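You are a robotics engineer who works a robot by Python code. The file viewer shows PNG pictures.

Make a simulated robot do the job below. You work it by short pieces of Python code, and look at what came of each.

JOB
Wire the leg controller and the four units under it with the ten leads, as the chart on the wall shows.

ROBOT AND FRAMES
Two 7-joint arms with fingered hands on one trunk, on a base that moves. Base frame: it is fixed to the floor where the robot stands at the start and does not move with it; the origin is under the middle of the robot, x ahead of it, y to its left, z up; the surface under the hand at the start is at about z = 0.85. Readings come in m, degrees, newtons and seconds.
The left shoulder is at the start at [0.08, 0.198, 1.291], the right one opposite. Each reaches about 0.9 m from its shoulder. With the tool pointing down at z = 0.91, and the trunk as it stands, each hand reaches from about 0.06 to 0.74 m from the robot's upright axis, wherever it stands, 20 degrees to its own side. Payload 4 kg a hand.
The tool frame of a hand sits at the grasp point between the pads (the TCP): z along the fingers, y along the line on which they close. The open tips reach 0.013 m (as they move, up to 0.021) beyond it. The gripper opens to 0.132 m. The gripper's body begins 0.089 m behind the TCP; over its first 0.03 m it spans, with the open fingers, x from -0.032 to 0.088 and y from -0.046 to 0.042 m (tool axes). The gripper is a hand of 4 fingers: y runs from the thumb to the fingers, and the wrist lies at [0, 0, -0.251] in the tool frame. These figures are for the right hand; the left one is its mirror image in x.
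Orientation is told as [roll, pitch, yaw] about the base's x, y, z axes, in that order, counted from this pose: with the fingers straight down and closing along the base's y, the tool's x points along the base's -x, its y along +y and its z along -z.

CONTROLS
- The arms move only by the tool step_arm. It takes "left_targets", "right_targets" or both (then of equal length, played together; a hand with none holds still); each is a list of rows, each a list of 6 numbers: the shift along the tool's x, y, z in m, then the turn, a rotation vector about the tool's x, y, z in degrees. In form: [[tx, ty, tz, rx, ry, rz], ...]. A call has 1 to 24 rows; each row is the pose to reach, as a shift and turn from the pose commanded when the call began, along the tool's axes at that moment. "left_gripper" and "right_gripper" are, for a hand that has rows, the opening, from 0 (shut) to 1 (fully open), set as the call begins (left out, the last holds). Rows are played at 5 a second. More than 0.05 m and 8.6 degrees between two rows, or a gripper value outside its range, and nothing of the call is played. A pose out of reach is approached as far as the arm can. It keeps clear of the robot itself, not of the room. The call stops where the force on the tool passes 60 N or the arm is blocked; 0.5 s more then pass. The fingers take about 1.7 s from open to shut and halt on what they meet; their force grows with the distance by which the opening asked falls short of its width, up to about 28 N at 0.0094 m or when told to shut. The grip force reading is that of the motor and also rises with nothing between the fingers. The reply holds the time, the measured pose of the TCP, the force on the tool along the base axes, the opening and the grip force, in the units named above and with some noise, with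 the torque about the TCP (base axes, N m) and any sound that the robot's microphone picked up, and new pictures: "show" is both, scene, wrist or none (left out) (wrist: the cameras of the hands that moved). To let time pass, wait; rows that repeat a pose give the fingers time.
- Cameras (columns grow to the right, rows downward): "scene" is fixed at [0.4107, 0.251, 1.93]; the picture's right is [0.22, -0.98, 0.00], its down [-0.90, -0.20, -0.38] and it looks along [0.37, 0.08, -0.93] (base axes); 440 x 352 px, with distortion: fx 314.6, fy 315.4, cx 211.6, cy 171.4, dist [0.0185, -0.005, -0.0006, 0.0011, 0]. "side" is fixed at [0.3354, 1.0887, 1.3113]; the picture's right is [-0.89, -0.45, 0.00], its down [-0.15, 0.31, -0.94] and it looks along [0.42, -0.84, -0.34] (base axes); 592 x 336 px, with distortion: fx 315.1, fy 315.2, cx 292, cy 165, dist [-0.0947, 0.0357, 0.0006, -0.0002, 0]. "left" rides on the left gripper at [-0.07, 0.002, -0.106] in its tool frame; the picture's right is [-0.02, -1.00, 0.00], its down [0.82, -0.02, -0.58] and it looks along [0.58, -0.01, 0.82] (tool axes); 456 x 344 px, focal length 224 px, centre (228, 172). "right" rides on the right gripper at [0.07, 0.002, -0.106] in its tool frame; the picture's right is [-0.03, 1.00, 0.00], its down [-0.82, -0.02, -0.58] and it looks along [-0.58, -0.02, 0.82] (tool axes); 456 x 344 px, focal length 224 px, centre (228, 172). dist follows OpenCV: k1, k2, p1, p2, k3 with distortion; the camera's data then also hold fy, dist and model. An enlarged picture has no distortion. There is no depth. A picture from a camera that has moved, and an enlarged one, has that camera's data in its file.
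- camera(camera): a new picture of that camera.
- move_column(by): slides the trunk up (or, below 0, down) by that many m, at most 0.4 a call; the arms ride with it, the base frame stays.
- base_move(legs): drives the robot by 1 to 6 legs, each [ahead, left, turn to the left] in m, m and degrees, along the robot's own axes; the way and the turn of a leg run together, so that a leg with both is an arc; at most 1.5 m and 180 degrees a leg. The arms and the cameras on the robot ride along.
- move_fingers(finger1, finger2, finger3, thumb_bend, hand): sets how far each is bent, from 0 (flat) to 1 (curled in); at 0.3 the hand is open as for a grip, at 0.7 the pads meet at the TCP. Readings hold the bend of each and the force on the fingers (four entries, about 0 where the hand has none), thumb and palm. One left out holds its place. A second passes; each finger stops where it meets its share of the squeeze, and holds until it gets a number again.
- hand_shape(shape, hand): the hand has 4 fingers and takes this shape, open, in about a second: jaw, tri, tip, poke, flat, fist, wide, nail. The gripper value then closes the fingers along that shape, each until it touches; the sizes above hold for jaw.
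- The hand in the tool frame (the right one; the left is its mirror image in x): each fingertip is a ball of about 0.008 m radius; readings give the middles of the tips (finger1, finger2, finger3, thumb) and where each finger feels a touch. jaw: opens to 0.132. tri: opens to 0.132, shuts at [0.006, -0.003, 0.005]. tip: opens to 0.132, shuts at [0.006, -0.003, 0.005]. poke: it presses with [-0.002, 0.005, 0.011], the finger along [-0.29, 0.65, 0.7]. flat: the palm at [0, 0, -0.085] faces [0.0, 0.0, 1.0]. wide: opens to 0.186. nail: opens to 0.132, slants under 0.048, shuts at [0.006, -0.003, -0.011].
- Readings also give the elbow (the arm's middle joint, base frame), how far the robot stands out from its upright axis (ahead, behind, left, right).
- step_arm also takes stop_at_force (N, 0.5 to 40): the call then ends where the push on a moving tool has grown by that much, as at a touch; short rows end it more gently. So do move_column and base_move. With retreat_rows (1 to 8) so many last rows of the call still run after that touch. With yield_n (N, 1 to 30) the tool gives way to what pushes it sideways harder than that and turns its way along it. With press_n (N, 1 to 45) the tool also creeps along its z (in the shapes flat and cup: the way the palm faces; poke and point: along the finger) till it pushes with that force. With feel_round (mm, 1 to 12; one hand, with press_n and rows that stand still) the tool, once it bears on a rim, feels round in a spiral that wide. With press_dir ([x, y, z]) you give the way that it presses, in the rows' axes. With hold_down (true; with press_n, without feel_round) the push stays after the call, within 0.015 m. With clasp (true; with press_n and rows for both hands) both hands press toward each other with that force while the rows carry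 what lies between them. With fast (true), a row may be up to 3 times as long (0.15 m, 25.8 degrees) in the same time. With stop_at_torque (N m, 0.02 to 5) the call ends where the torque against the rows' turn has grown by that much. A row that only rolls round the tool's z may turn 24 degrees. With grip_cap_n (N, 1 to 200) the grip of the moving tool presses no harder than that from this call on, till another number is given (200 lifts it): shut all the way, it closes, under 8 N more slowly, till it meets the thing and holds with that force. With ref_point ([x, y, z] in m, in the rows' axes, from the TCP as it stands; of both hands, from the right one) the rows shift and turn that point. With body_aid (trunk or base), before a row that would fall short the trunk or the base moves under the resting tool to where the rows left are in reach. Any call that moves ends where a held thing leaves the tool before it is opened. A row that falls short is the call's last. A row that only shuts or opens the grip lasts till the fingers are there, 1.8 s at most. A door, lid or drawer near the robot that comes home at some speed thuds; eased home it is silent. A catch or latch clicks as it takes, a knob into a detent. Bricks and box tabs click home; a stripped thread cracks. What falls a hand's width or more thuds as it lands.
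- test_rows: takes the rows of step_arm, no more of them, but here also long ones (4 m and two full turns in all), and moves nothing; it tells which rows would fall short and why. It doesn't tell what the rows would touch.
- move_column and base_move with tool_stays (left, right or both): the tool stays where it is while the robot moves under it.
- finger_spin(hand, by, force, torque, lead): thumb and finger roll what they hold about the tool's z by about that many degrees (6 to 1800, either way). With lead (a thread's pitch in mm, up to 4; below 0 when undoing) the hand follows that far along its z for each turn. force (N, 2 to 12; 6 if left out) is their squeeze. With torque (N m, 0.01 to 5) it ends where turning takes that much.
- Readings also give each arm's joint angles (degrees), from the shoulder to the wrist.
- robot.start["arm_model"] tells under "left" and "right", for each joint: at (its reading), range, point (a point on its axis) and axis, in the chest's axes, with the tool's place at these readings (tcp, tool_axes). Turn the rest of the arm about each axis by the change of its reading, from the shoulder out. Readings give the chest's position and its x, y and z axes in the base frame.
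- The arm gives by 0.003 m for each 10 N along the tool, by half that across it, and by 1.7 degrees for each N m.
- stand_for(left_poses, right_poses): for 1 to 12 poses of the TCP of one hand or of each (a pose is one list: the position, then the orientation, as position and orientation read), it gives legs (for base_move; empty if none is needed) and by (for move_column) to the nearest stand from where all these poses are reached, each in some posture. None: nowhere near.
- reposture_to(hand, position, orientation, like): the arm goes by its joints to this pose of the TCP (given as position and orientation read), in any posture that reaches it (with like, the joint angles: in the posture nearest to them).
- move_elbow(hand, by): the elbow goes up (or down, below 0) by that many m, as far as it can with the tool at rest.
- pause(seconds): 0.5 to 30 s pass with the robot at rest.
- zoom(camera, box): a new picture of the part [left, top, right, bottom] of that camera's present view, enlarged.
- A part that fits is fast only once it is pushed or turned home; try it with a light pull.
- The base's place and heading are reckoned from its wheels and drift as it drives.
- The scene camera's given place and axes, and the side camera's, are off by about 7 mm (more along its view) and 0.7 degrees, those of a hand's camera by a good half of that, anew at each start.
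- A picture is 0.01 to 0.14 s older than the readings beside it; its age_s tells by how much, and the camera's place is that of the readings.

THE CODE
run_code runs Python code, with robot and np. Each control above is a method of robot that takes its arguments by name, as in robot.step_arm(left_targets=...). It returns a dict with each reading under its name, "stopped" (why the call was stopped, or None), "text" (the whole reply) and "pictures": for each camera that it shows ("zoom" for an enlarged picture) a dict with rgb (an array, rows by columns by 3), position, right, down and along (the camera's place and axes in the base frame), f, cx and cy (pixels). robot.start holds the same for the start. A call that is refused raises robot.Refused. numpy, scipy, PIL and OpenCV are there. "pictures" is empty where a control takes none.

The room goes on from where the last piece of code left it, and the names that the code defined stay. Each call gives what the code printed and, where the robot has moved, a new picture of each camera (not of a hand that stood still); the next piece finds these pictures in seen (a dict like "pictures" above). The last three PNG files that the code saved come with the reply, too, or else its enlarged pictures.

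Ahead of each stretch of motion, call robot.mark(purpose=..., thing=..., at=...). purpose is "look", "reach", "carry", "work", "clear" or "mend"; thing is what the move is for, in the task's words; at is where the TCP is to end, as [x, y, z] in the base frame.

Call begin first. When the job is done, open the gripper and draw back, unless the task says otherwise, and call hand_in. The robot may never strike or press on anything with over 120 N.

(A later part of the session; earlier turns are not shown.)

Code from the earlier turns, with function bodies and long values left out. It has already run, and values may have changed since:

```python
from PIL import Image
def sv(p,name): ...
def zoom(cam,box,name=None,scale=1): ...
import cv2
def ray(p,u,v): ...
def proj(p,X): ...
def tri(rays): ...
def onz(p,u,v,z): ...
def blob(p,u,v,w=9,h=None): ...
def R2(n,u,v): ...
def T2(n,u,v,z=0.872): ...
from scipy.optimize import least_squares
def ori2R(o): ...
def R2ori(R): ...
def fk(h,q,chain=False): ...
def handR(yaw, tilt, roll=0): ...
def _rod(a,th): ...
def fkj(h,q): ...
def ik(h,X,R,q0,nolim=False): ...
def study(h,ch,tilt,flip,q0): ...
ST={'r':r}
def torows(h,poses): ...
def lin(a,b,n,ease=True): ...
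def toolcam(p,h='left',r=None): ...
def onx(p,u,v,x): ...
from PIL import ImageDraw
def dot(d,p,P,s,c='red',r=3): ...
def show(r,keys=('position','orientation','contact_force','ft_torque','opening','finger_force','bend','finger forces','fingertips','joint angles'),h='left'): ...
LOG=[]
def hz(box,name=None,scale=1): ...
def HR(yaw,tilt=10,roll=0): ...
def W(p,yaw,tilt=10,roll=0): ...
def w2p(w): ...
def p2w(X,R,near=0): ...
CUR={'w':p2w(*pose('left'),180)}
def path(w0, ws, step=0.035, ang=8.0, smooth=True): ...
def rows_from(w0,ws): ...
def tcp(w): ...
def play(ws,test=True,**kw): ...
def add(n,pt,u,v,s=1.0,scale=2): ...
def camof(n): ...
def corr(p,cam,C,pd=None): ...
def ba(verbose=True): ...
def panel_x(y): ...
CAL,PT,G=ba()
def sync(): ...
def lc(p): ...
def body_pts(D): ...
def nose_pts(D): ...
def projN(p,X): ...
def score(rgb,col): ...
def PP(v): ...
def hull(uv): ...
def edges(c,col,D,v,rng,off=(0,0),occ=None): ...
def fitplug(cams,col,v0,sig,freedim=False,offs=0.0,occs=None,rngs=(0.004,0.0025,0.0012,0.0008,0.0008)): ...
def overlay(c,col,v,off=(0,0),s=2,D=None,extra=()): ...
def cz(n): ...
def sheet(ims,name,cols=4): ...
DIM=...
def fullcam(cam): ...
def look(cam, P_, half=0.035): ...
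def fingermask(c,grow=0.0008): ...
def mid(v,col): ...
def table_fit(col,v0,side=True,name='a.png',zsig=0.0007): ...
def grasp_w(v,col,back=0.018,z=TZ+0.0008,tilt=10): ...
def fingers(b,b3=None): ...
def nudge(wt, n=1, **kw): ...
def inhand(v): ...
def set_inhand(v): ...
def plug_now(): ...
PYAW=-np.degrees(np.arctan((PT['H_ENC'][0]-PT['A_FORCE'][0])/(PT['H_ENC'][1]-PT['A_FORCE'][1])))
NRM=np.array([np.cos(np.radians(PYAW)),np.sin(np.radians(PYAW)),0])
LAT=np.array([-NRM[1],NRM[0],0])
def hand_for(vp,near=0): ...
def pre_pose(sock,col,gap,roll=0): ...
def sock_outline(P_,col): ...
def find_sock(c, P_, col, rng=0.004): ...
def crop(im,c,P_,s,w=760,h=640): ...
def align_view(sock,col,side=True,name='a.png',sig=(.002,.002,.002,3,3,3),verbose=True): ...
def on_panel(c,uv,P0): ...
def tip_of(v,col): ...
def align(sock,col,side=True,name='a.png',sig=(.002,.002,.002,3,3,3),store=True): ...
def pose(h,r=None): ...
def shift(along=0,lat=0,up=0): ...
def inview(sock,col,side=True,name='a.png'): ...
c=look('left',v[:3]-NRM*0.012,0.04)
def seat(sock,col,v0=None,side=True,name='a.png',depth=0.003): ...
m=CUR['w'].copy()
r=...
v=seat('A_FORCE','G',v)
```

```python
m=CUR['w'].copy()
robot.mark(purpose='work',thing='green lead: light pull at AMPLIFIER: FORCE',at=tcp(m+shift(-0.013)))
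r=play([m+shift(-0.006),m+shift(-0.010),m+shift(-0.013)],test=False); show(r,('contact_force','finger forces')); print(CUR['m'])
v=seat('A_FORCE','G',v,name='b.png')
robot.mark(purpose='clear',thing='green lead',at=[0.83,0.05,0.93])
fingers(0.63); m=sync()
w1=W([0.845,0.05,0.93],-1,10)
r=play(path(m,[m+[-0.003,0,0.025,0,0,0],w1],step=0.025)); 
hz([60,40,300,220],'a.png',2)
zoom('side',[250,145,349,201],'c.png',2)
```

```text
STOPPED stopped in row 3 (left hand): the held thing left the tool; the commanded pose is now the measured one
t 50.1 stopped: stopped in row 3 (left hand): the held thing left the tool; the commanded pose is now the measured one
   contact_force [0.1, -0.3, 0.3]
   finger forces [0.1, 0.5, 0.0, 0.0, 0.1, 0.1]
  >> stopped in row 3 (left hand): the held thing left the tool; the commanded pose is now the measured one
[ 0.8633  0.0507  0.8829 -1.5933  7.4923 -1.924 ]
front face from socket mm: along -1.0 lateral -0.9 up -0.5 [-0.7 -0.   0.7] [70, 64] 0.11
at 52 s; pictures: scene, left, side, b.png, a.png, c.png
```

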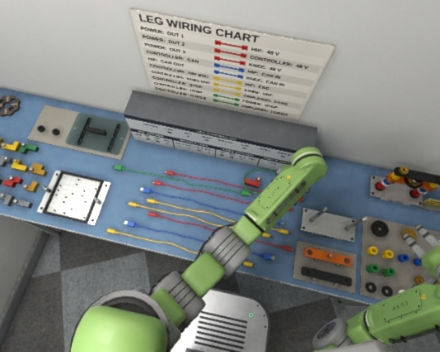

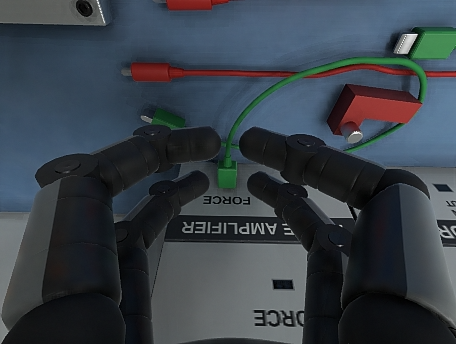

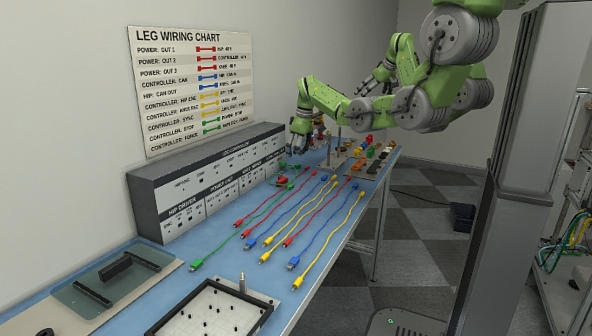

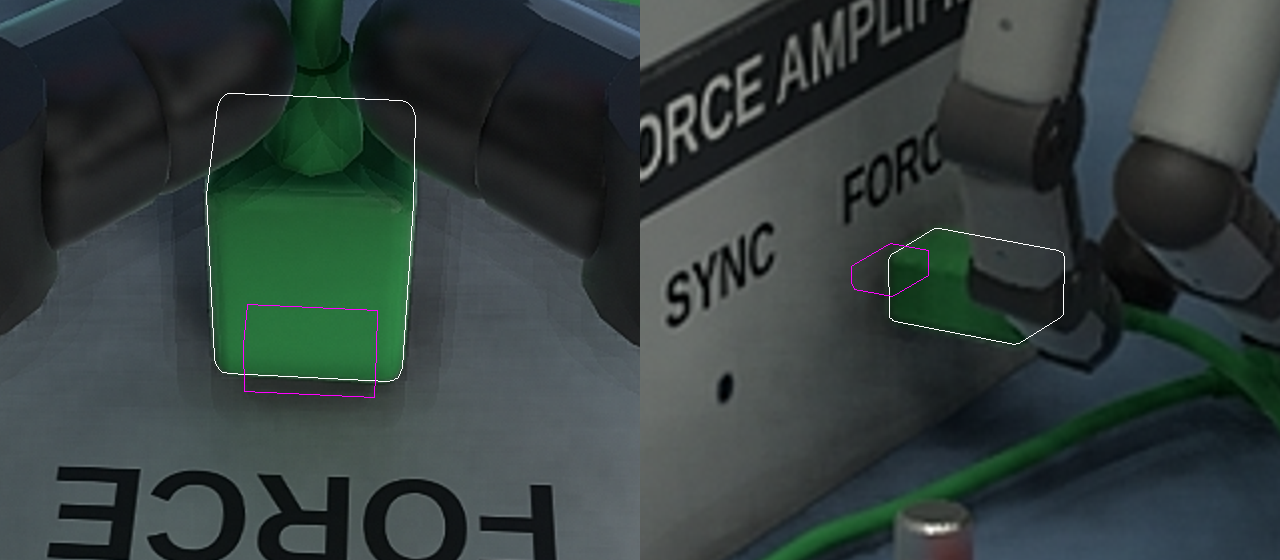

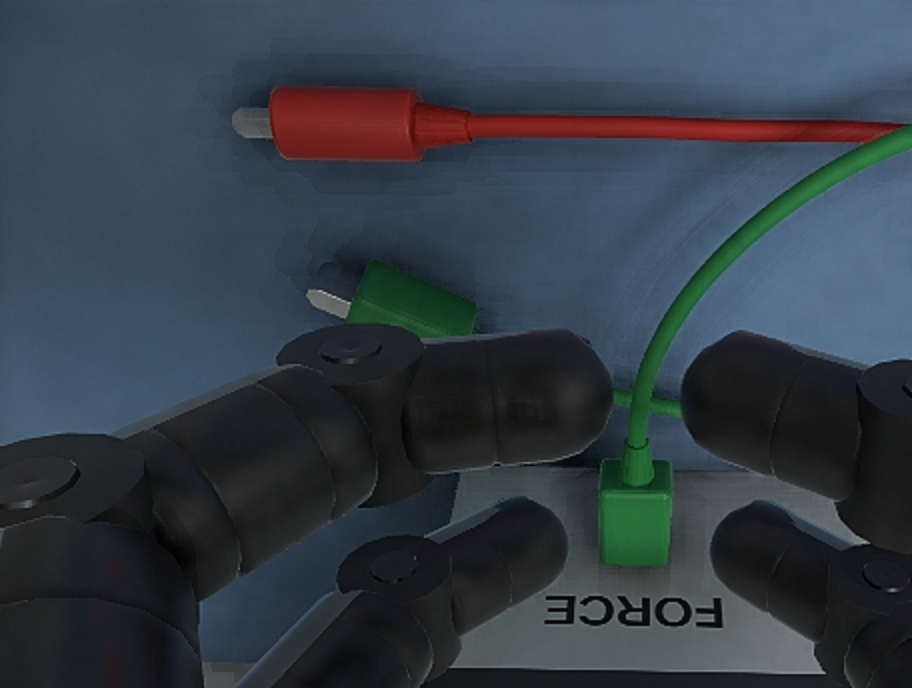

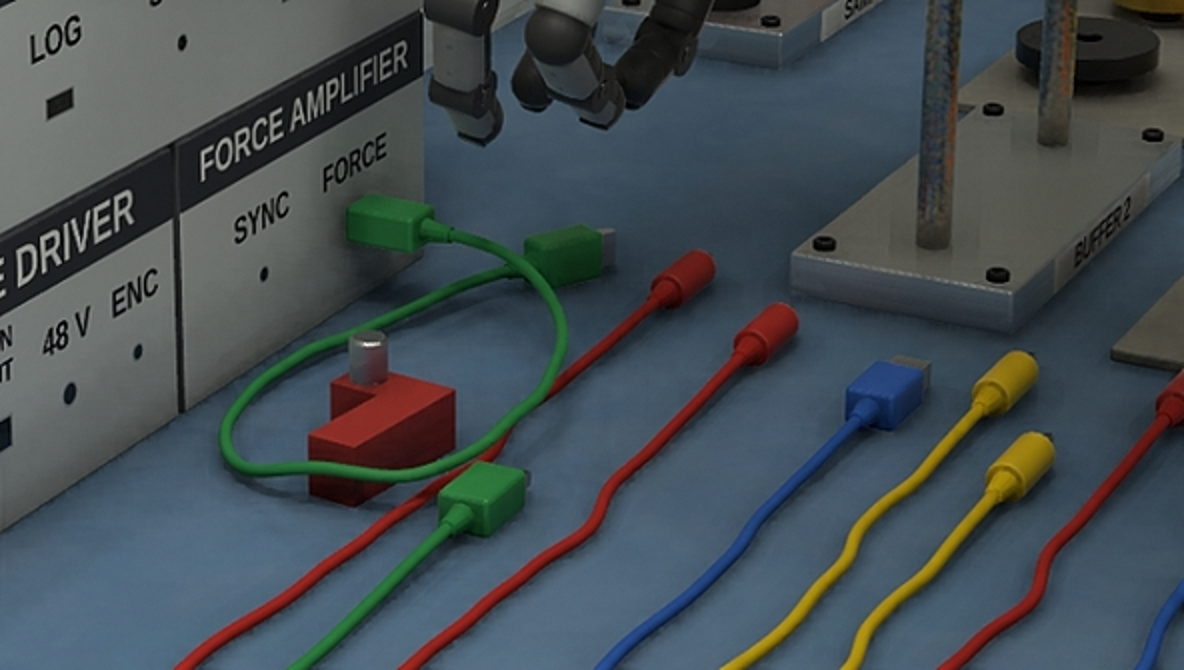

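```python
def far_fit(col,v0,cams=('scene','side'),name='a.png',sig=(.01,.01,0.001,15,1.5,1.5)):
    cs=[look(c,mid(v0,col),0.04) for c in cams]
    x,ne,me=fitplug(cs,col,v0,sig,False,[0.7]*len(cs),rngs=(0.008,0.006,0.004,0.0025,0.0015,0.0012))
    print('plug',x[:6],'edges',ne,'res',round(me,2))
    sheet([overlay(c,col,x[:6],x[9+2*i:11+2*i],1) for i,c in enumerate(cs)],name)
    return x[:6]
def overview(name='b.png',box=(100,120,320,290),s=2.5):
    p=zoom('scene',box,name,s);return corr(p,'scene',CAL),s
OV=overview()
v=far_fit('R',[0.809,0.474,0.857,95,0,0])
```

```text
plug [  0.8066   0.4753   0.8552 100.6893   8.2952  -0.0509] edges [65, 79] res 0.16
at 52 s; pictures: b.png, a.png
```

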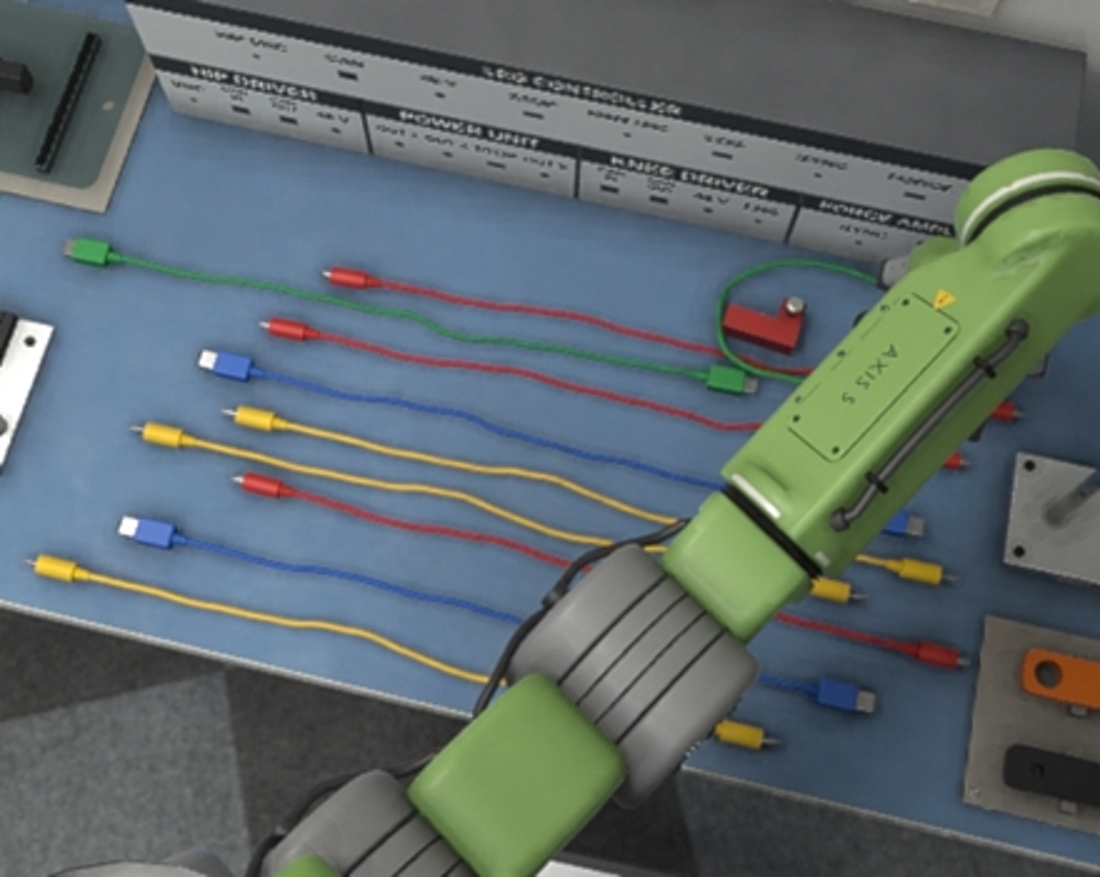

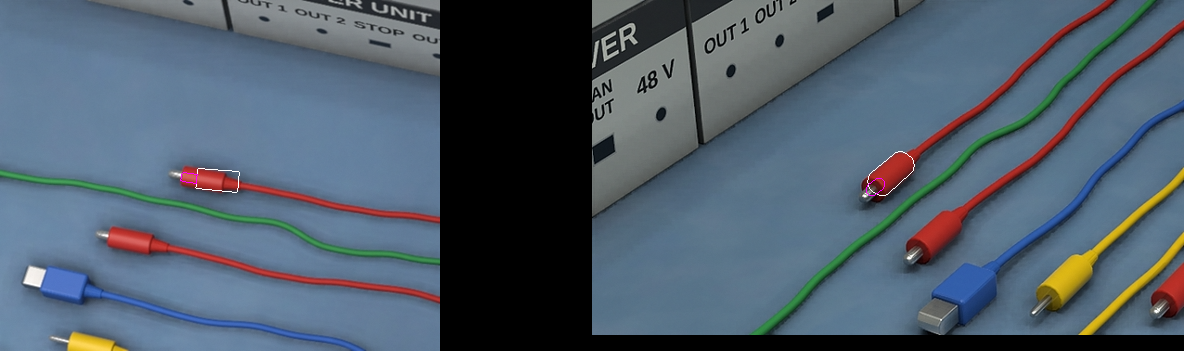

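```python
def coarse(c,col,v0,rad=0.02,dy=30,occ=None):
    sc=np.clip(c.setdefault('_s'+col,score(c['rgb'],col)),0,0.8)/0.8-0.5
    if occ is not None: sc=np.where(occ,0,sc)
    D=DIM[col];best=(-1e9,None);B=body_pts(D)
    st=0.0015
    for yaw in np.arange(v0[3]-dy,v0[3]+dy+.1,5):
        v=np.r_[v0[:3],yaw,v0[4:6]];X,R=PP(v);uv=projN(c,X+B@R.T);h=uv[hull(uv)]
        T=np.zeros(sc.shape,np.uint8);cv2.fillPoly(T,[np.round(h).astype(np.int32)],1)
        k=c['f']/((X-c['position'])@c['along']);g=max(2,int(0.003*k))
        ring=cv2.dilate(T,cv2.getStructuringElement(cv2.MORPH_ELLIPSE,(2*g+1,2*g+1)))-T
        bt=projN(c,X+np.array([[-D['L'],0,0],[-D['L']-0.010,0,0]])@R.T);Tb=np.zeros_like(T);cv2.line(Tb,tuple(np.round(bt[0]).astype(int).tolist()),tuple(np.round(bt[1]).astype(int).tolist()),1,max(1,int(0.005*k)))
        Wt=np.where((T|Tb)>0,1.0,-1.0*ring);yy,xx=np.nonzero(Wt);sub=slice(None,None,max(1,len(yy)//500));yy,xx=yy[sub],xx[sub];w=Wt[yy,xx]
        c0=projN(c,X[None])[0];gx,gy=np.meshgrid(np.arange(-rad,rad+1e-6,st),np.arange(-rad,rad+1e-6,st));Q=X+np.c_[gx.ravel(),gy.ravel(),0*gx.ravel()]
        sh=np.round(projN(c,Q)-c0).astype(int);U=xx[None]+sh[:,:1];V=yy[None]+sh[:,1:]
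        ok=(U>=0)&(U<sc.shape[1])&(V>=0)&(V<sc.shape[0])
        s=(sc[np.clip(V,0,sc.shape[0]-1),np.clip(U,0,sc.shape[1]-1)]*ok*w).mean(1);j=np.argmax(s)
        if s[j]>best[0]:best=(s[j],np.r_[Q[j],yaw,v0[4:6]])
    return best[1],best[0]
def far_fit(col,v0,cams=('scene','side'),name='a.png',sig=(.005,.005,0.001,10,1.5,1.5),rad=0.02,dy=30):
    cs=[look(c,mid(v0,col),0.045) for c in cams]
    v0,q=coarse(cs[0],col,np.array(v0,float),rad,dy)
    x,ne,me=fitplug(cs,col,v0,sig,False,[0.7]*len(cs),rngs=(0.004,0.0025,0.0015,0.0012))
    print('plug',x[:6],'edges',ne,'res',round(me,2),'q',round(q,2))
    sheet([overlay(c,col,x[:6],x[9+2*i:11+2*i],1) for i,c in enumerate(cs)],name)
    return x[:6]
def table_fit(col,v0,side=True,name='a.png',sig=(.004,.004,0.0007,8,1.5,1.5),rad=0.008,dy=10):
    cs=[look('left',mid(v0,col),0.03)]+([look('side',mid(v0,col),0.03)] if side else [])
    oc=fingermask(cs[0])
    if rad: v0,q=coarse(cs[0],col,np.array(v0,float),rad,dy,oc)
    x,ne,me=fitplug(cs,col,v0,sig,False,[0.01,2.0][:len(cs)],occs=[oc]+[None]*side,rngs=(0.004,0.0025,0.0012,0.0008,0.0008))
    print('plug',x[:6],'edges',ne,'res',round(me,2),'offs',x[11:].round(1))
    sheet([overlay(c,col,x[:6],x[9+2*i:11+2*i],1) for i,c in enumerate(cs)],name)
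    return x[:6]
v=far_fit('R',[0.809,0.474,0.857,95,0,0])
```

```text
plug [ 0.8052  0.4834  0.8566 90.9275 -1.585  -0.0987] edges [100, 90] res 0.1 q 0.44
at 52 s; pictures: a.png
```

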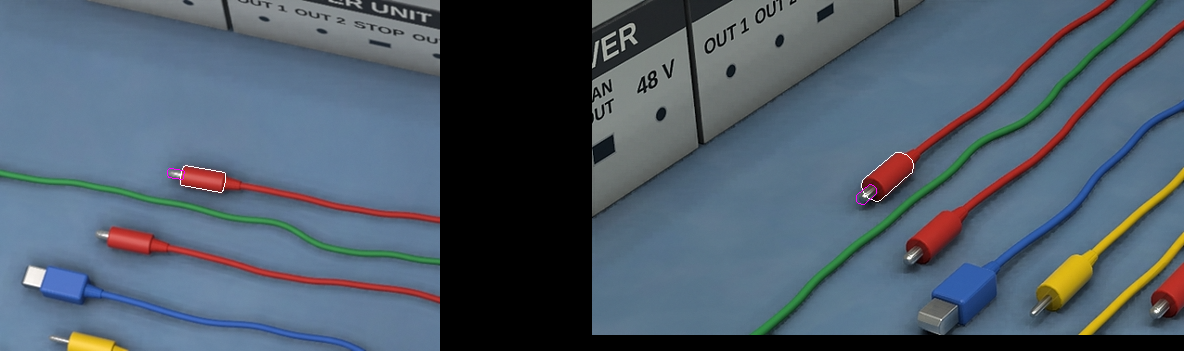

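```python
TZ=0.8595
def hover_w(v,col,back=0.040,h=0.026,tilt=10):
    return grasp_w(v,col,back,TZ+h,tilt)
def goto(ws,step=0.04,**kw):
    return play(path(CUR['w'],ws,step=step,ang=8.3),**kw)
def ortho(c,cen,half=0.05,z=0.853,n=560,name=None,grid=0.01):
    # plan view: up = +x, left = +y
    g=np.linspace(half,-half,n);Xg,Yg=np.meshgrid(cen[0]+g,cen[1]+g,indexing='ij')
    uv=projN(c,np.c_[Xg.ravel(),Yg.ravel(),np.full(n*n,z)]).astype(np.float32).reshape(n,n,2)
    im=Image.fromarray(cv2.remap(c['rgb'],uv[...,0],uv[...,1],cv2.INTER_CUBIC));d=ImageDraw.Draw(im)
    f=lambda x,y:((cen[1]+half-y)/(2*half)*n,(cen[0]+half-x)/(2*half)*n)
    for x in np.arange(np.ceil((cen[0]-half)/grid)*grid,cen[0]+half,grid):
        u,v_=f(x,cen[1]+half);d.line([0,v_,6,v_],fill='white');d.text((8,v_-5),'%.2f'%x,fill='white')
    for y in np.arange(np.ceil((cen[1]-half)/grid)*grid,cen[1]+half,grid):
        u,v_=f(cen[0]+half,y);d.line([u,0,u,6],fill='white');d.text((u-10,8),'%.2f'%y,fill='white')
    if name: im.save(name)
    return im,f
wh=hover_w(v,'R')
robot.mark(purpose='reach',thing='red lead for OUT 3 - KNEE 48 V, left plug',at=tcp(grasp_w(v,'R')))
sync(); r=goto([W([0.815,0.15,0.955],25),W([0.805,0.38,0.93],85),wh]); print(CUR['m'])
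v=table_fit('R',v)
c=look('left',mid(v,'R'),0.045); ortho(c,mid(v,'R'),0.045,name='b.png')
```

```text
[ 0.8087  0.4422  0.8881 90.8109  9.9272 -0.3271]
plug [ 0.8042  0.4803  0.8595 92.2806  0.6419 -0.0055] edges [99, 89] res 0.18 offs [-4.5  7.1]
at 56 s; pictures: scene, left, side, a.png, b.png
```

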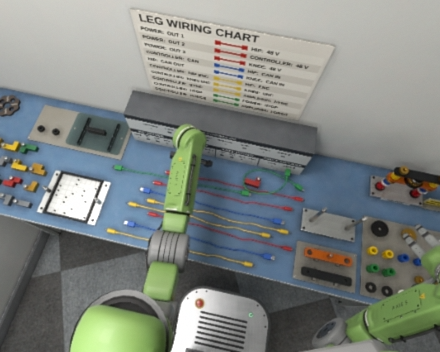

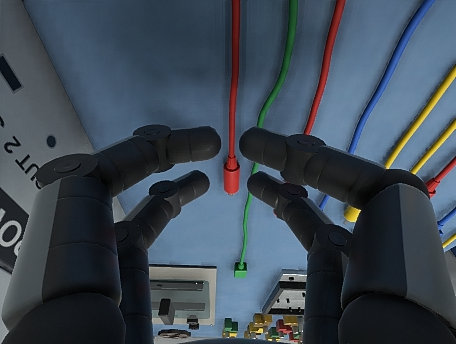

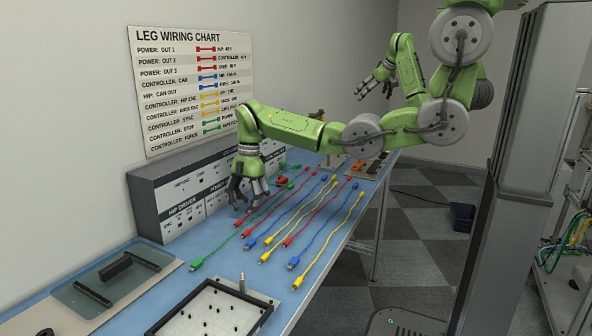

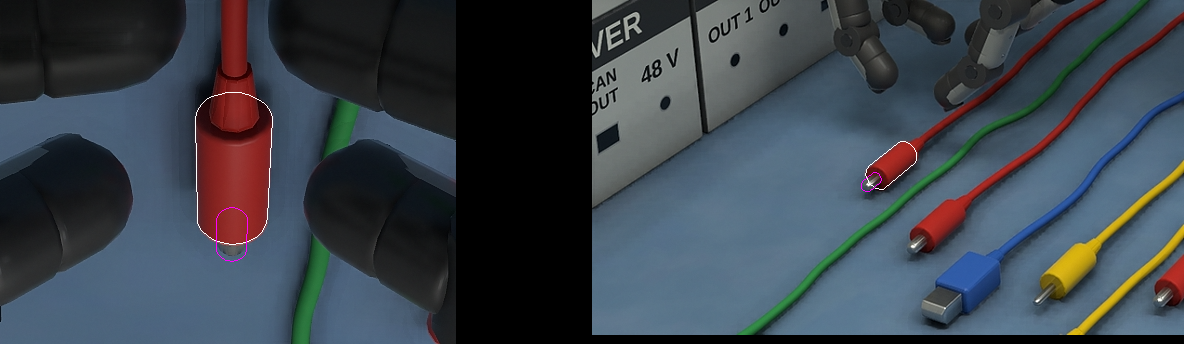

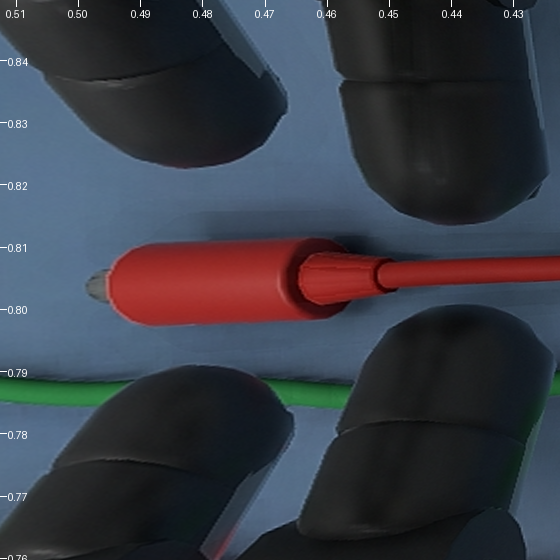

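```python
def fitplug(cams,col,v0,sig,freedim=False,offs=0.0,occs=None,rngs=(0.004,0.0025,0.0012,0.0008,0.0008),dil=0.5):
    D=DIM[col];v0=np.array(v0,float);sig=np.array(sig,float);nc=len(cams);x=np.r_[v0,0,0,0,np.zeros(2*nc)]
    offs=np.broadcast_to(offs,nc)   # x[6:9]: edge offset per view, px
    sg=np.r_[sig,[dil*3]*3,np.repeat(np.maximum(offs,1e-4),2)];x0=x.copy();B0=body_pts(D)
    for rm in rngs:
        E=[edges(c,col,D,x[:6],max(3,rm*c['f']/np.linalg.norm(x[:3]-c['position'])),x[9+2*i:11+2*i],None if occs is None else occs[i]) for i,c in enumerate(cams)]
        def f(y):
            xx=x0+y*sg;X,R=PP(xx[:6]);B=X+B0@R.T;res=[y*1.0]
            for i,(c,e) in enumerate(zip(cams,E)):
                if len(e)==0:continue
                uv=projN(c,B)+xx[9+2*i:11+2*i];q=uv[e[:,0].astype(int)]*(1-e[:,2:3])+uv[e[:,1].astype(int)]*e[:,2:3]
                res.append((((q-e[:,5:7])*e[:,3:5]).sum(1)+xx[6+i])/1.5)
            return np.concatenate(res)
        def loss(z):
            a=0.5 if rm<0.002 else 4; t=1+z/a;rho=np.array([2*a*(t**.5-1),t**-.5,-.5/a*t**-1.5]);n=len(x0)
            rho[0,:n]=z[:n];rho[1,:n]=1;rho[2,:n]=0;return rho
        s=least_squares(f,(x-x0)/sg,loss=loss);x=x0+s.x*sg
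    CUR['dil']=x[6:6+nc].round(2)
    return x,[len(e) for e in E],float(1.5*np.median(np.abs(s.fun[len(x):]))) if len(s.fun)>len(x) else 9
v=table_fit('R',[0.8052,0.4834,0.857,91,0,0],rad=0); print(CUR['dil'])
def descend(wg,via=True):
    m=sync();up=np.array([0,0,1,0,0,0.])
    P=path(m,[wg+up*0.014,wg+up*0.004],step=0.014) if via else []
    r=play(P,test=False,stop_at_force=4) if P else None
    if r is None or not r['stopped']: r=play([wg+up*0.001,wg-up*0.002,wg-up*0.004],test=False,stop_at_force=2)
    print('down at',CUR['m'],r['left_contact_force'],r['left_finger forces'])
    return r
wg=grasp_w(v,'R',0.0185,TZ)+[0.005,0,0,0,0,0]
fingers(0.648); r=descend(wg)
v=table_fit('R',v,rad=0.006); print(inhand(v),CUR['dil'])
```

```text
plug [ 0.8041  0.4828  0.8574 92.29    1.1602  0.0164] edges [99, 90] res 0.27 offs [-1.9  0.3]
[0.64 0.09]
STOPPED stopped in row 3 (left hand): the force on the tool changed by as much as was asked; the commanded pose now lies on the row's line, as far along as the tool got
down at [ 0.8083  0.4649  0.8614 92.2403 10.4106  0.0172] [0.5, 0.9, 0.5] [0.0, 0.0, 0.1, 0.1, 0.0, 0.0]
plug [ 0.8043  0.4839  0.8579 92.1019  1.3706  0.1465] edges [83, 80] res 0.22 offs [-0.4  0.2]
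(array([ 0.0192,  0.0032, -0.0036]), np.float64(-0.13837702291922938)) [0.54 0.14]
at 60 s; pictures: scene, left, side, a.png
```

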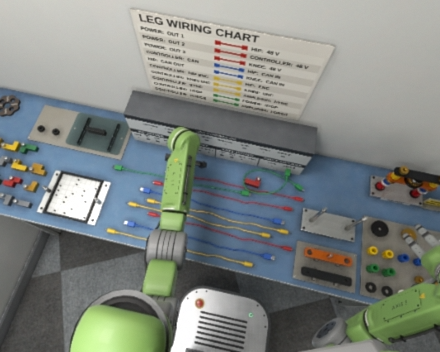

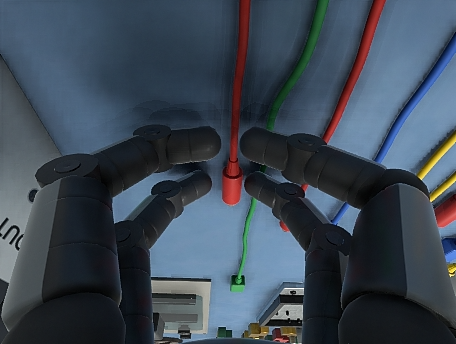

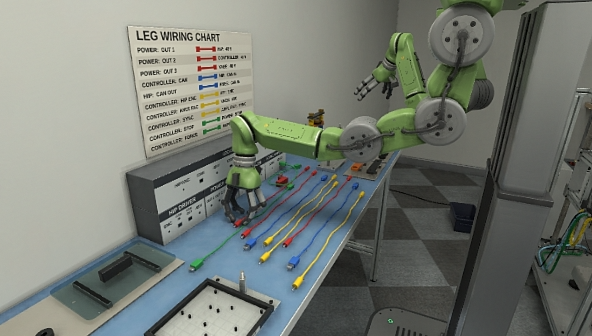

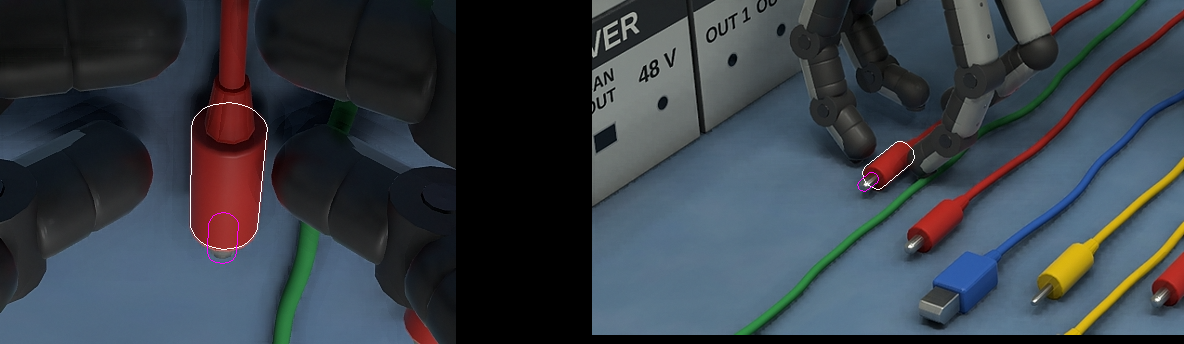

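```python
m=CUR['w'].copy()
r=play([m+[-0.001,0,-0.0025,0,0,0]],test=False); show(r,('contact_force','finger forces')); print(CUR['m'])
r=fingers(0.72); show(r,('contact_force','finger forces','fingertips'))
v=table_fit('R',v,rad=0,name='b.png'); print(inhand(v)); set_inhand(v)
def refit(col,side=True,name='a.png',sig=(.002,.002,.002,4,5,3)):
    v=plug_now();cs=[look('left',mid(v,col),0.026)]+([look('side',mid(v,col),0.03)] if side else [])
    sig=np.array(sig,float)
    if not DIM[col]['box']: sig[5]=0.01
    x,ne,me=fitplug(cs,col,v,sig,False,[0.01,2.0][:len(cs)],occs=[fingermask(c) for c in cs])
    print('plug',x[:6],'moved in hand',((x[:3]-v[:3])*1e3).round(1),(x[3:6]-v[3:]).round(1),ne,round(me,2),CUR['dil'],'inhand',inhand(x[:6]))
    sheet([overlay(c,col,x[:6],x[9+2*i:11+2*i],1) for i,c in enumerate(cs)],name); set_inhand(x[:6]); return x[:6]
robot.mark(purpose='carry',thing='red lead to POWER: OUT 3',at=[0.85,0.345,0.886])
m=CUR['w'].copy(); r=play([m+[0,0,0.012,0,0,0],m+[0,-0.003,0.03,-2,0,0]],test=False); show(r,('finger forces','fingertips'))
v=refit('R')
```

```text
t 60.2 stopped: None
   contact_force [0.9, 0.6, 3.6]
   finger forces [0.0, 0.3, 0.1, 0.0, 0.1, 0.1]
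[ 0.8076  0.4638  0.8591 92.3028 10.409   0.0828]
t 61.1 stopped: None
   contact_force [-1.3, -0.6, 5.4]
   finger forces [0.0, 8.5, 8.0, 0.1, 0.0, 0.1]
   fingertips [[-0.0179, 0.0118, -0.0112], [0.0177, 0.0107, 0.0062], [0.018, -0.0121, 0.0063], [-0.0181, -0.012, -0.0109]]
plug [ 0.8046  0.4827  0.8577 92.6773  1.9895  0.1508] edges [52, 75] res 0.26 offs [-3.2  0.2]
(array([ 0.019 ,  0.0009, -0.0032]), np.float64(0.34880783787588143))
t 62.1 stopped: None
   finger forces [0.0, 5.8, 5.6, 0.0, 0.0, 0.0]
   fingertips [[-0.0179, 0.0118, -0.0112], [0.018, 0.0118, 0.0059], [0.0185, -0.0109, 0.0064], [-0.0181, -0.012, -0.0109]]
plug [ 0.8072  0.4808  0.8841 91.117   1.5306  0.1457] moved in hand [ 0.5 -0.4 -0.2] [0.2 0.  0. ] [52, 48] 0.28 [0.16 0.36] inhand (array([ 0.0186,  0.0005, -0.0036]), np.float64(0.5499792025727288))
at 62 s; pictures: scene, left, side, b.png, a.png
```

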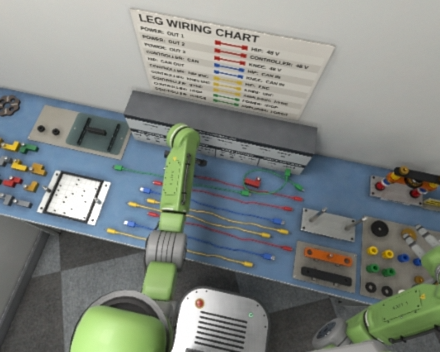

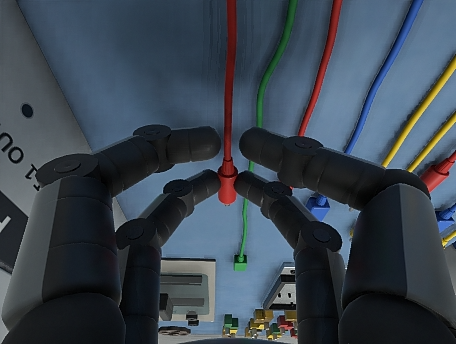

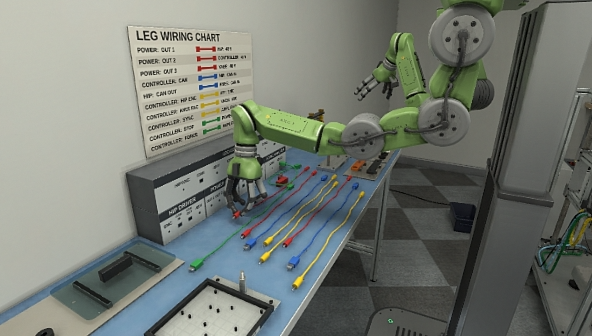

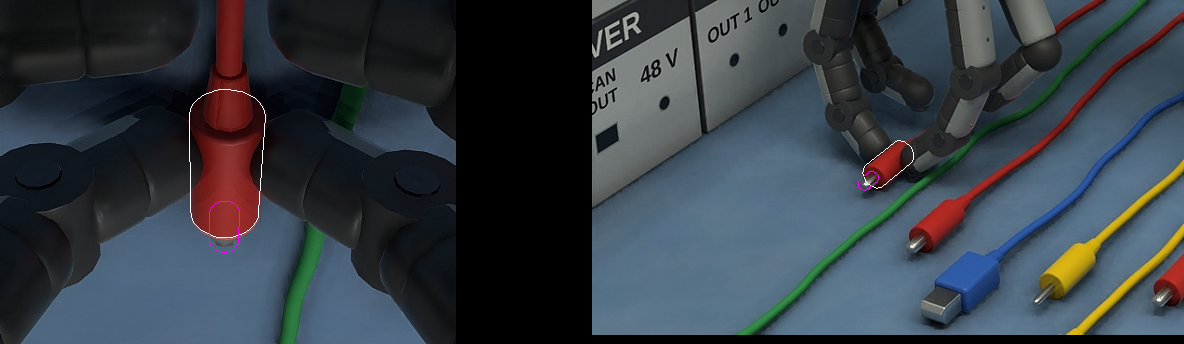

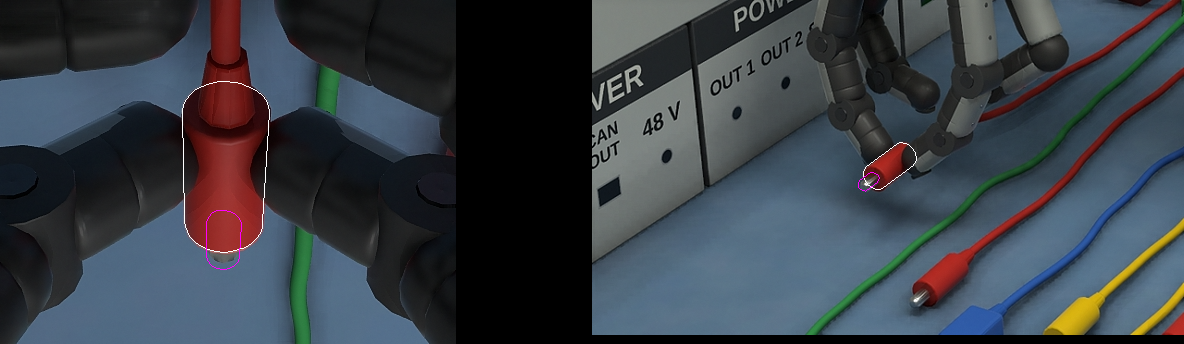

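```python
def pre_hand(sock,col,gap,roll=0):
    vp=pre_pose(sock,col,gap)
    if DIM[col]['box']: return hand_for(vp)
    # round plug: keep the hand's own roll as asked
    w=hand_for(vp);vp[5]+=roll-w[5];return hand_for(vp)
wt=pre_hand('P_3','R',0.007); print(wt)
sync(); robot.mark(purpose='carry',thing='red lead to POWER: OUT 3',at=tcp(wt))
r=goto([W([0.812,0.39,0.905],78),W([0.838,0.345,0.895],8),wt+shift(-0.008),wt],step=0.025); print(CUR['m'])
def align(sock,col,side=True,name='a.png',sig=(.0015,.0015,.0012,3,3,3),store=True):
    v=plug_now();Ps=PT[sock];cen=(v[:3]+Ps)/2-NRM*0.004;sig=np.array(sig,float)
    if not DIM[col]['box']: sig[5]=0.01
    cs=[look('left',cen,0.026)]+([look('side',cen,0.03)] if side else [])
    f=find_sock(cs[0],Ps,col);S=on_panel(cs[0],f[0],Ps) if f else Ps
    x,ne,me=fitplug(cs,col,v,sig,False,[0.01,2.0][:len(cs)],occs=[fingermask(c) for c in cs])
    if store: set_inhand(x[:6])
    e=tip_of(x[:6],col)-S
    print('socket seen-minus-map mm',((S-Ps)*1e3).round(1),'area',f and round(f[1],2),'| plug',x[:6],'moved in hand',((x[:3]-v[:3])*1e3).round(1),(x[3:6]-v[3:]).round(1),ne,round(me,2),'side off',x[11:].round(1))
    print('tip from socket mm: along %.1f lateral %.1f up %.1f'%(e@NRM*1e3,e@LAT*1e3,e[2]*1e3))
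    sheet([crop(overlay(c,col,x[:6],x[9+2*i:11+2*i],s=[2,4][i],extra=[(S,'yellow')]),c,v[:3],[2,4][i],560,520) for i,c in enumerate(cs)],name)
    return x[:6],S
v,S=align('P_3','R')
```

```text
[ 0.872   0.3461  0.8852 -1.4477  8.6525 -0.    ]
[ 0.8734  0.3448  0.8842 -1.5712  8.4267  0.0353]
socket seen-minus-map mm [-0.  -0.2  1. ] area 1.1 | plug [ 0.8914  0.345   0.8805 -0.1715  0.7736  0.2404] moved in hand [-0.5  0.2  0.5] [0.9 1.  0. ] [53, 11] 0.12 side off [1.1 0.2]
tip from socket mm: along -6.0 lateral -0.8 up -1.5
at 66 s; pictures: scene, left, side, a.png
```

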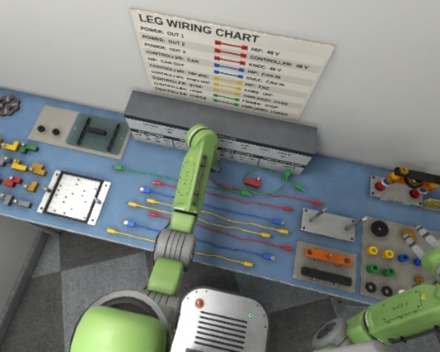

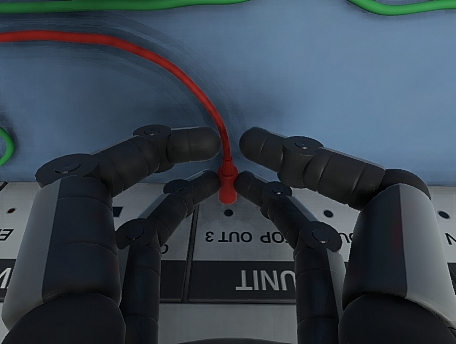

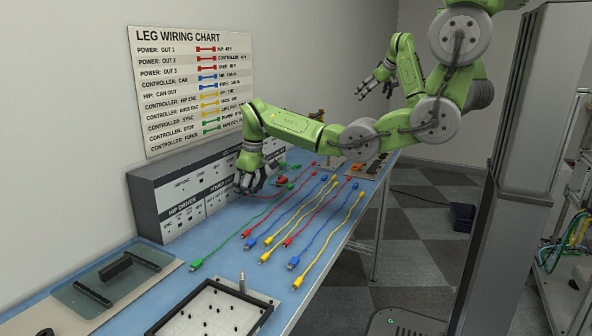

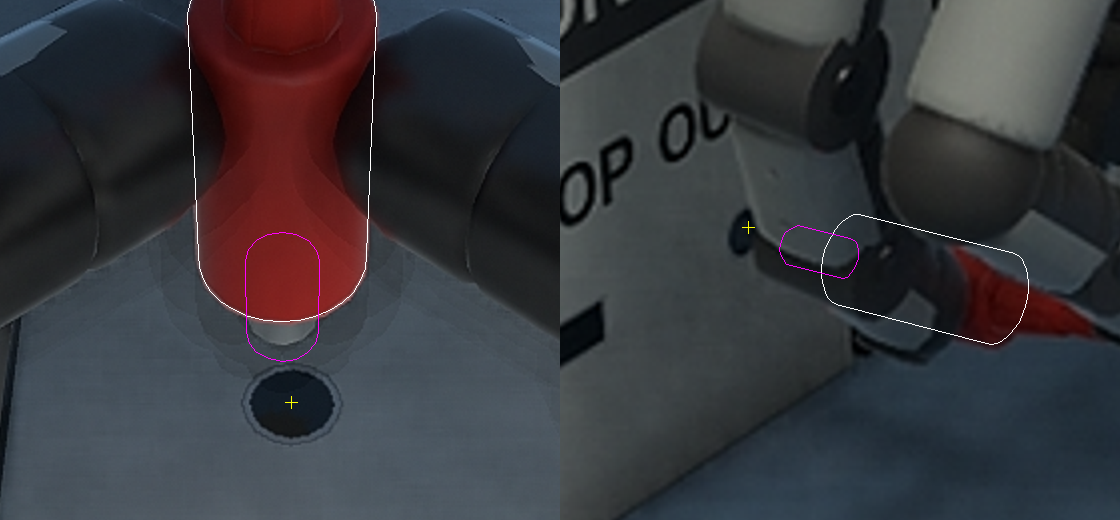

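```python
def feed(sock,col,v,S,short=0.003,bias=(0,0),f=4.0):
    e=tip_of(v,col)-S;gap=-(e@NRM);la=-(e@LAT)+bias[0];up=-e[2]+bias[1];m=sync()
    tot=gap+DIM[col]['nl']-short
    ds=[max(gap*0.45,0.0005),max(gap-0.001,0.001)];ds+=list(np.arange(ds[-1]+0.003,tot-0.001,0.003))+[tot]
    robot.mark(purpose='work',thing='plug into '+NAME[sock],at=tcp(m+shift(tot,la,up)))
    r=play([m+shift(d,la,up) for d in ds],test=False,stop_at_force=f); show(r,('contact_force','finger forces')); print('moved',((CUR['m']-m)[:3]*1e3).round(1),'asked',(shift(tot,la,up)[:3]*1e3).round(1))
    return r
NAME={'C_HIPENC':'CONTROLLER: HIP ENC','C_CAN':'CONTROLLER: CAN','C_48':'CONTROLLER: 48 V','C_STOP':'CONTROLLER: STOP','C_KNEEENC':'CONTROLLER: KNEE ENC','C_SYNC':'CONTROLLER: SYNC','C_FORCE':'CONTROLLER: FORCE','H_ENC':'HIP: ENC','H_IN':'HIP: CAN IN','H_OUT':'HIP: CAN OUT','H_48':'HIP: 48 V','P_1':'POWER: OUT 1','P_2':'POWER: OUT 2','P_3':'POWER: OUT 3','P_STOP':'POWER: STOP','K_IN':'KNEE: CAN IN','K_48':'KNEE: 48 V','K_ENC':'KNEE: ENC','A_SYNC':'AMPLIFIER: SYNC','A_FORCE':'AMPLIFIER: FORCE'}
r=feed('P_3','R',v,S)
v=inview('P_3','R')
```

```text
STOPPED stopped in row 5 (left hand): the force on the tool changed by as much as was asked; the commanded pose now lies on the row's line, as far along as the tool got
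t 67.2 stopped: stopped in row 5 (left hand): the force on the tool changed by as much as was asked; the commanded pose now lies on the row's line, as far along as the tool got
   contact_force [-2.6, 0.5, 0.7]
   finger forces [0.0, 5.7, 6.2, 0.0, 0.0, 0.0]
  >> stopped in row 5 (left hand): the force on the tool changed by as much as was asked; the commanded pose now lies on the row's line, as far along as the tool got
moved [ 8.8 -0.9  0.9] asked [12.6  0.6  1.5]
front face from socket mm: along -7.0 lateral -0.8 up 1.1 [2.9 4.1 0.4] slip [-0.3  1.1  0.9] [3.  3.4 0.2] [54, 12] 0.17
at 67 s; pictures: scene, left, side, a.png
```

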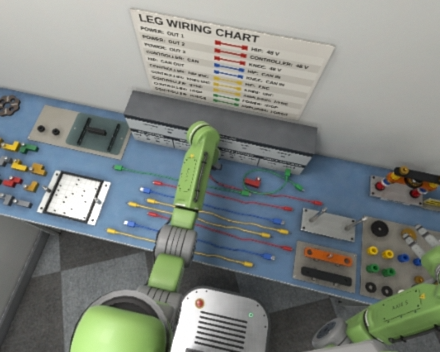

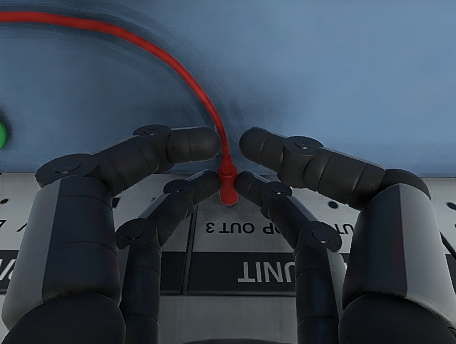

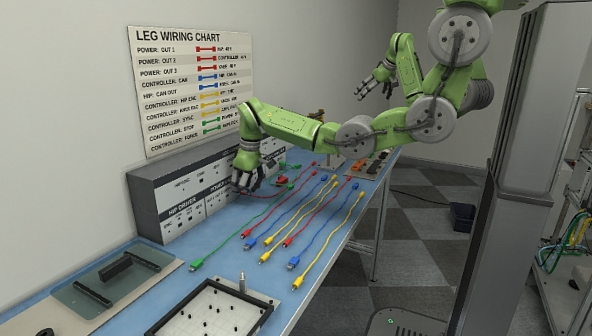

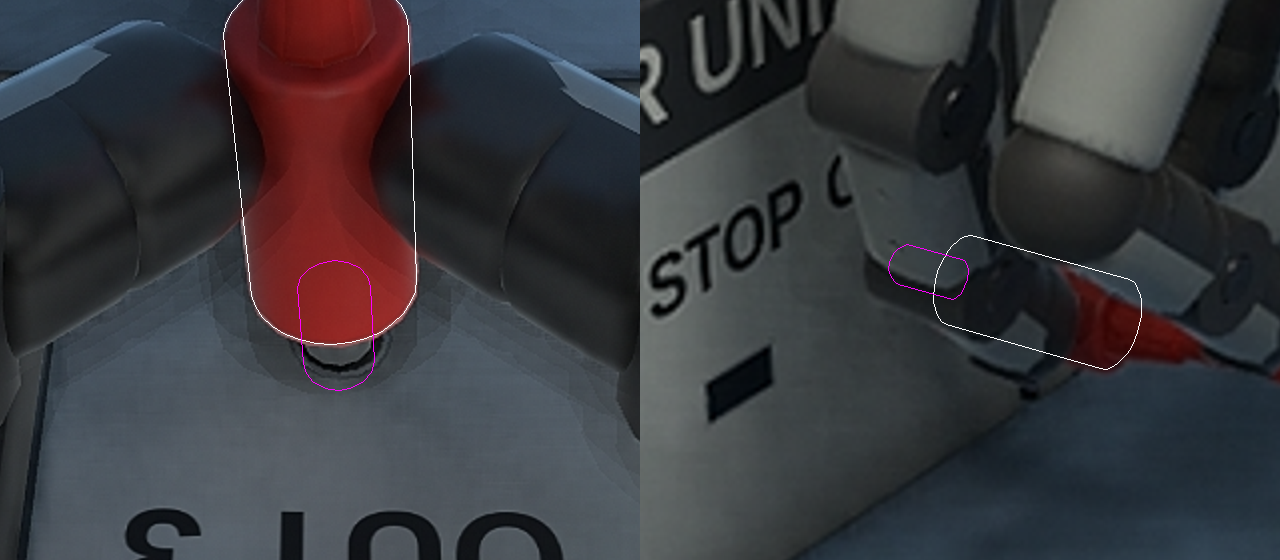

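```python
for w,m,t in LOG[11:]: print(t,w[:3],((m-w)[:3]*1e3).round(1))
m=CUR['w'].copy()
r=play([m+shift(0.0005,0.0018,0.0013),m+shift(0.0025,0.0018,0.0013),m+shift(0.0048,0.0018,0.0013)],test=False,stop_at_force=4); show(r,('contact_force','finger forces')); print(((CUR['m']-m)[:3]*1e3).round(1))
v=inview('P_3','R')
```

```text
40.9 [0.8753 0.0526 0.8873] [-1.5 -1.5 -0.1]
42.3 [0.8853 0.0527 0.8873] [-2.6 -0.8 -1.8]
44.2 [0.8656 0.0507 0.8841] [ 0.6  0.8 -0.9]
46.4 [0.8686 0.0507 0.8841] [-2.6  0.3 -1.7]
47.2 [0.8716 0.0506 0.8841] [-4.4  0.3 -1.9]
47.9 [0.8746 0.0506 0.8841] [-3.7  2.1 -1.7]
48.8 [0.8776 0.0506 0.8841] [-6.7 -0.2 -0.9]
50.1 [0.8646 0.0508 0.8841] [-1.3 -0.  -1.2]
52.4 [0.845 0.05  0.93 ] [1.8 3.  1.2]
55.9 [0.8059 0.4434 0.8855] [ 2.9 -1.1  2.6]
58.7 [0.8098 0.4643 0.8635] [-0.8 -0.3 -0.9]
59.7 [0.8098 0.4643 0.8555] [-1.5  0.6  5.9]
60.2 [0.8073 0.4649 0.8589] [ 0.3 -1.1  0.2]
62.1 [0.8073 0.4619 0.8889] [ 0.5  0.3 -1.3]
65.5 [0.872  0.3461 0.8852] [ 1.4 -1.3 -1. ]
67.2 [0.886  0.3454 0.8857] [-3.8 -1.5 -0.6]
STOPPED stopped in row 3 (left hand): the force on the tool changed by as much as was asked; the commanded pose now lies on the row's line, as far along as the tool got
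t 68.5 stopped: stopped in row 3 (left hand): the force on the tool changed by as much as was asked; the commanded pose now lies on the row's line, as far along as the tool got
   contact_force [1.1, 0.9, 2.3]
   finger forces [0.0, 0.0, 4.6, 0.0, 0.0, 0.0]
  >> stopped in row 3 (left hand): the force on the tool changed by as much as was asked; the commanded pose now lies on the row's line, as far along as the tool got
[0.6 0.3 5.1]
front face from socket mm: along -9.8 lateral -1.6 up 2.7 [1.1 3.7 0.7] slip [-3.6 -0.1 -2.7] [1.2 2.6 0.5] [22, 1] 0.13
at 69 s; pictures: scene, left, side, a.png
```

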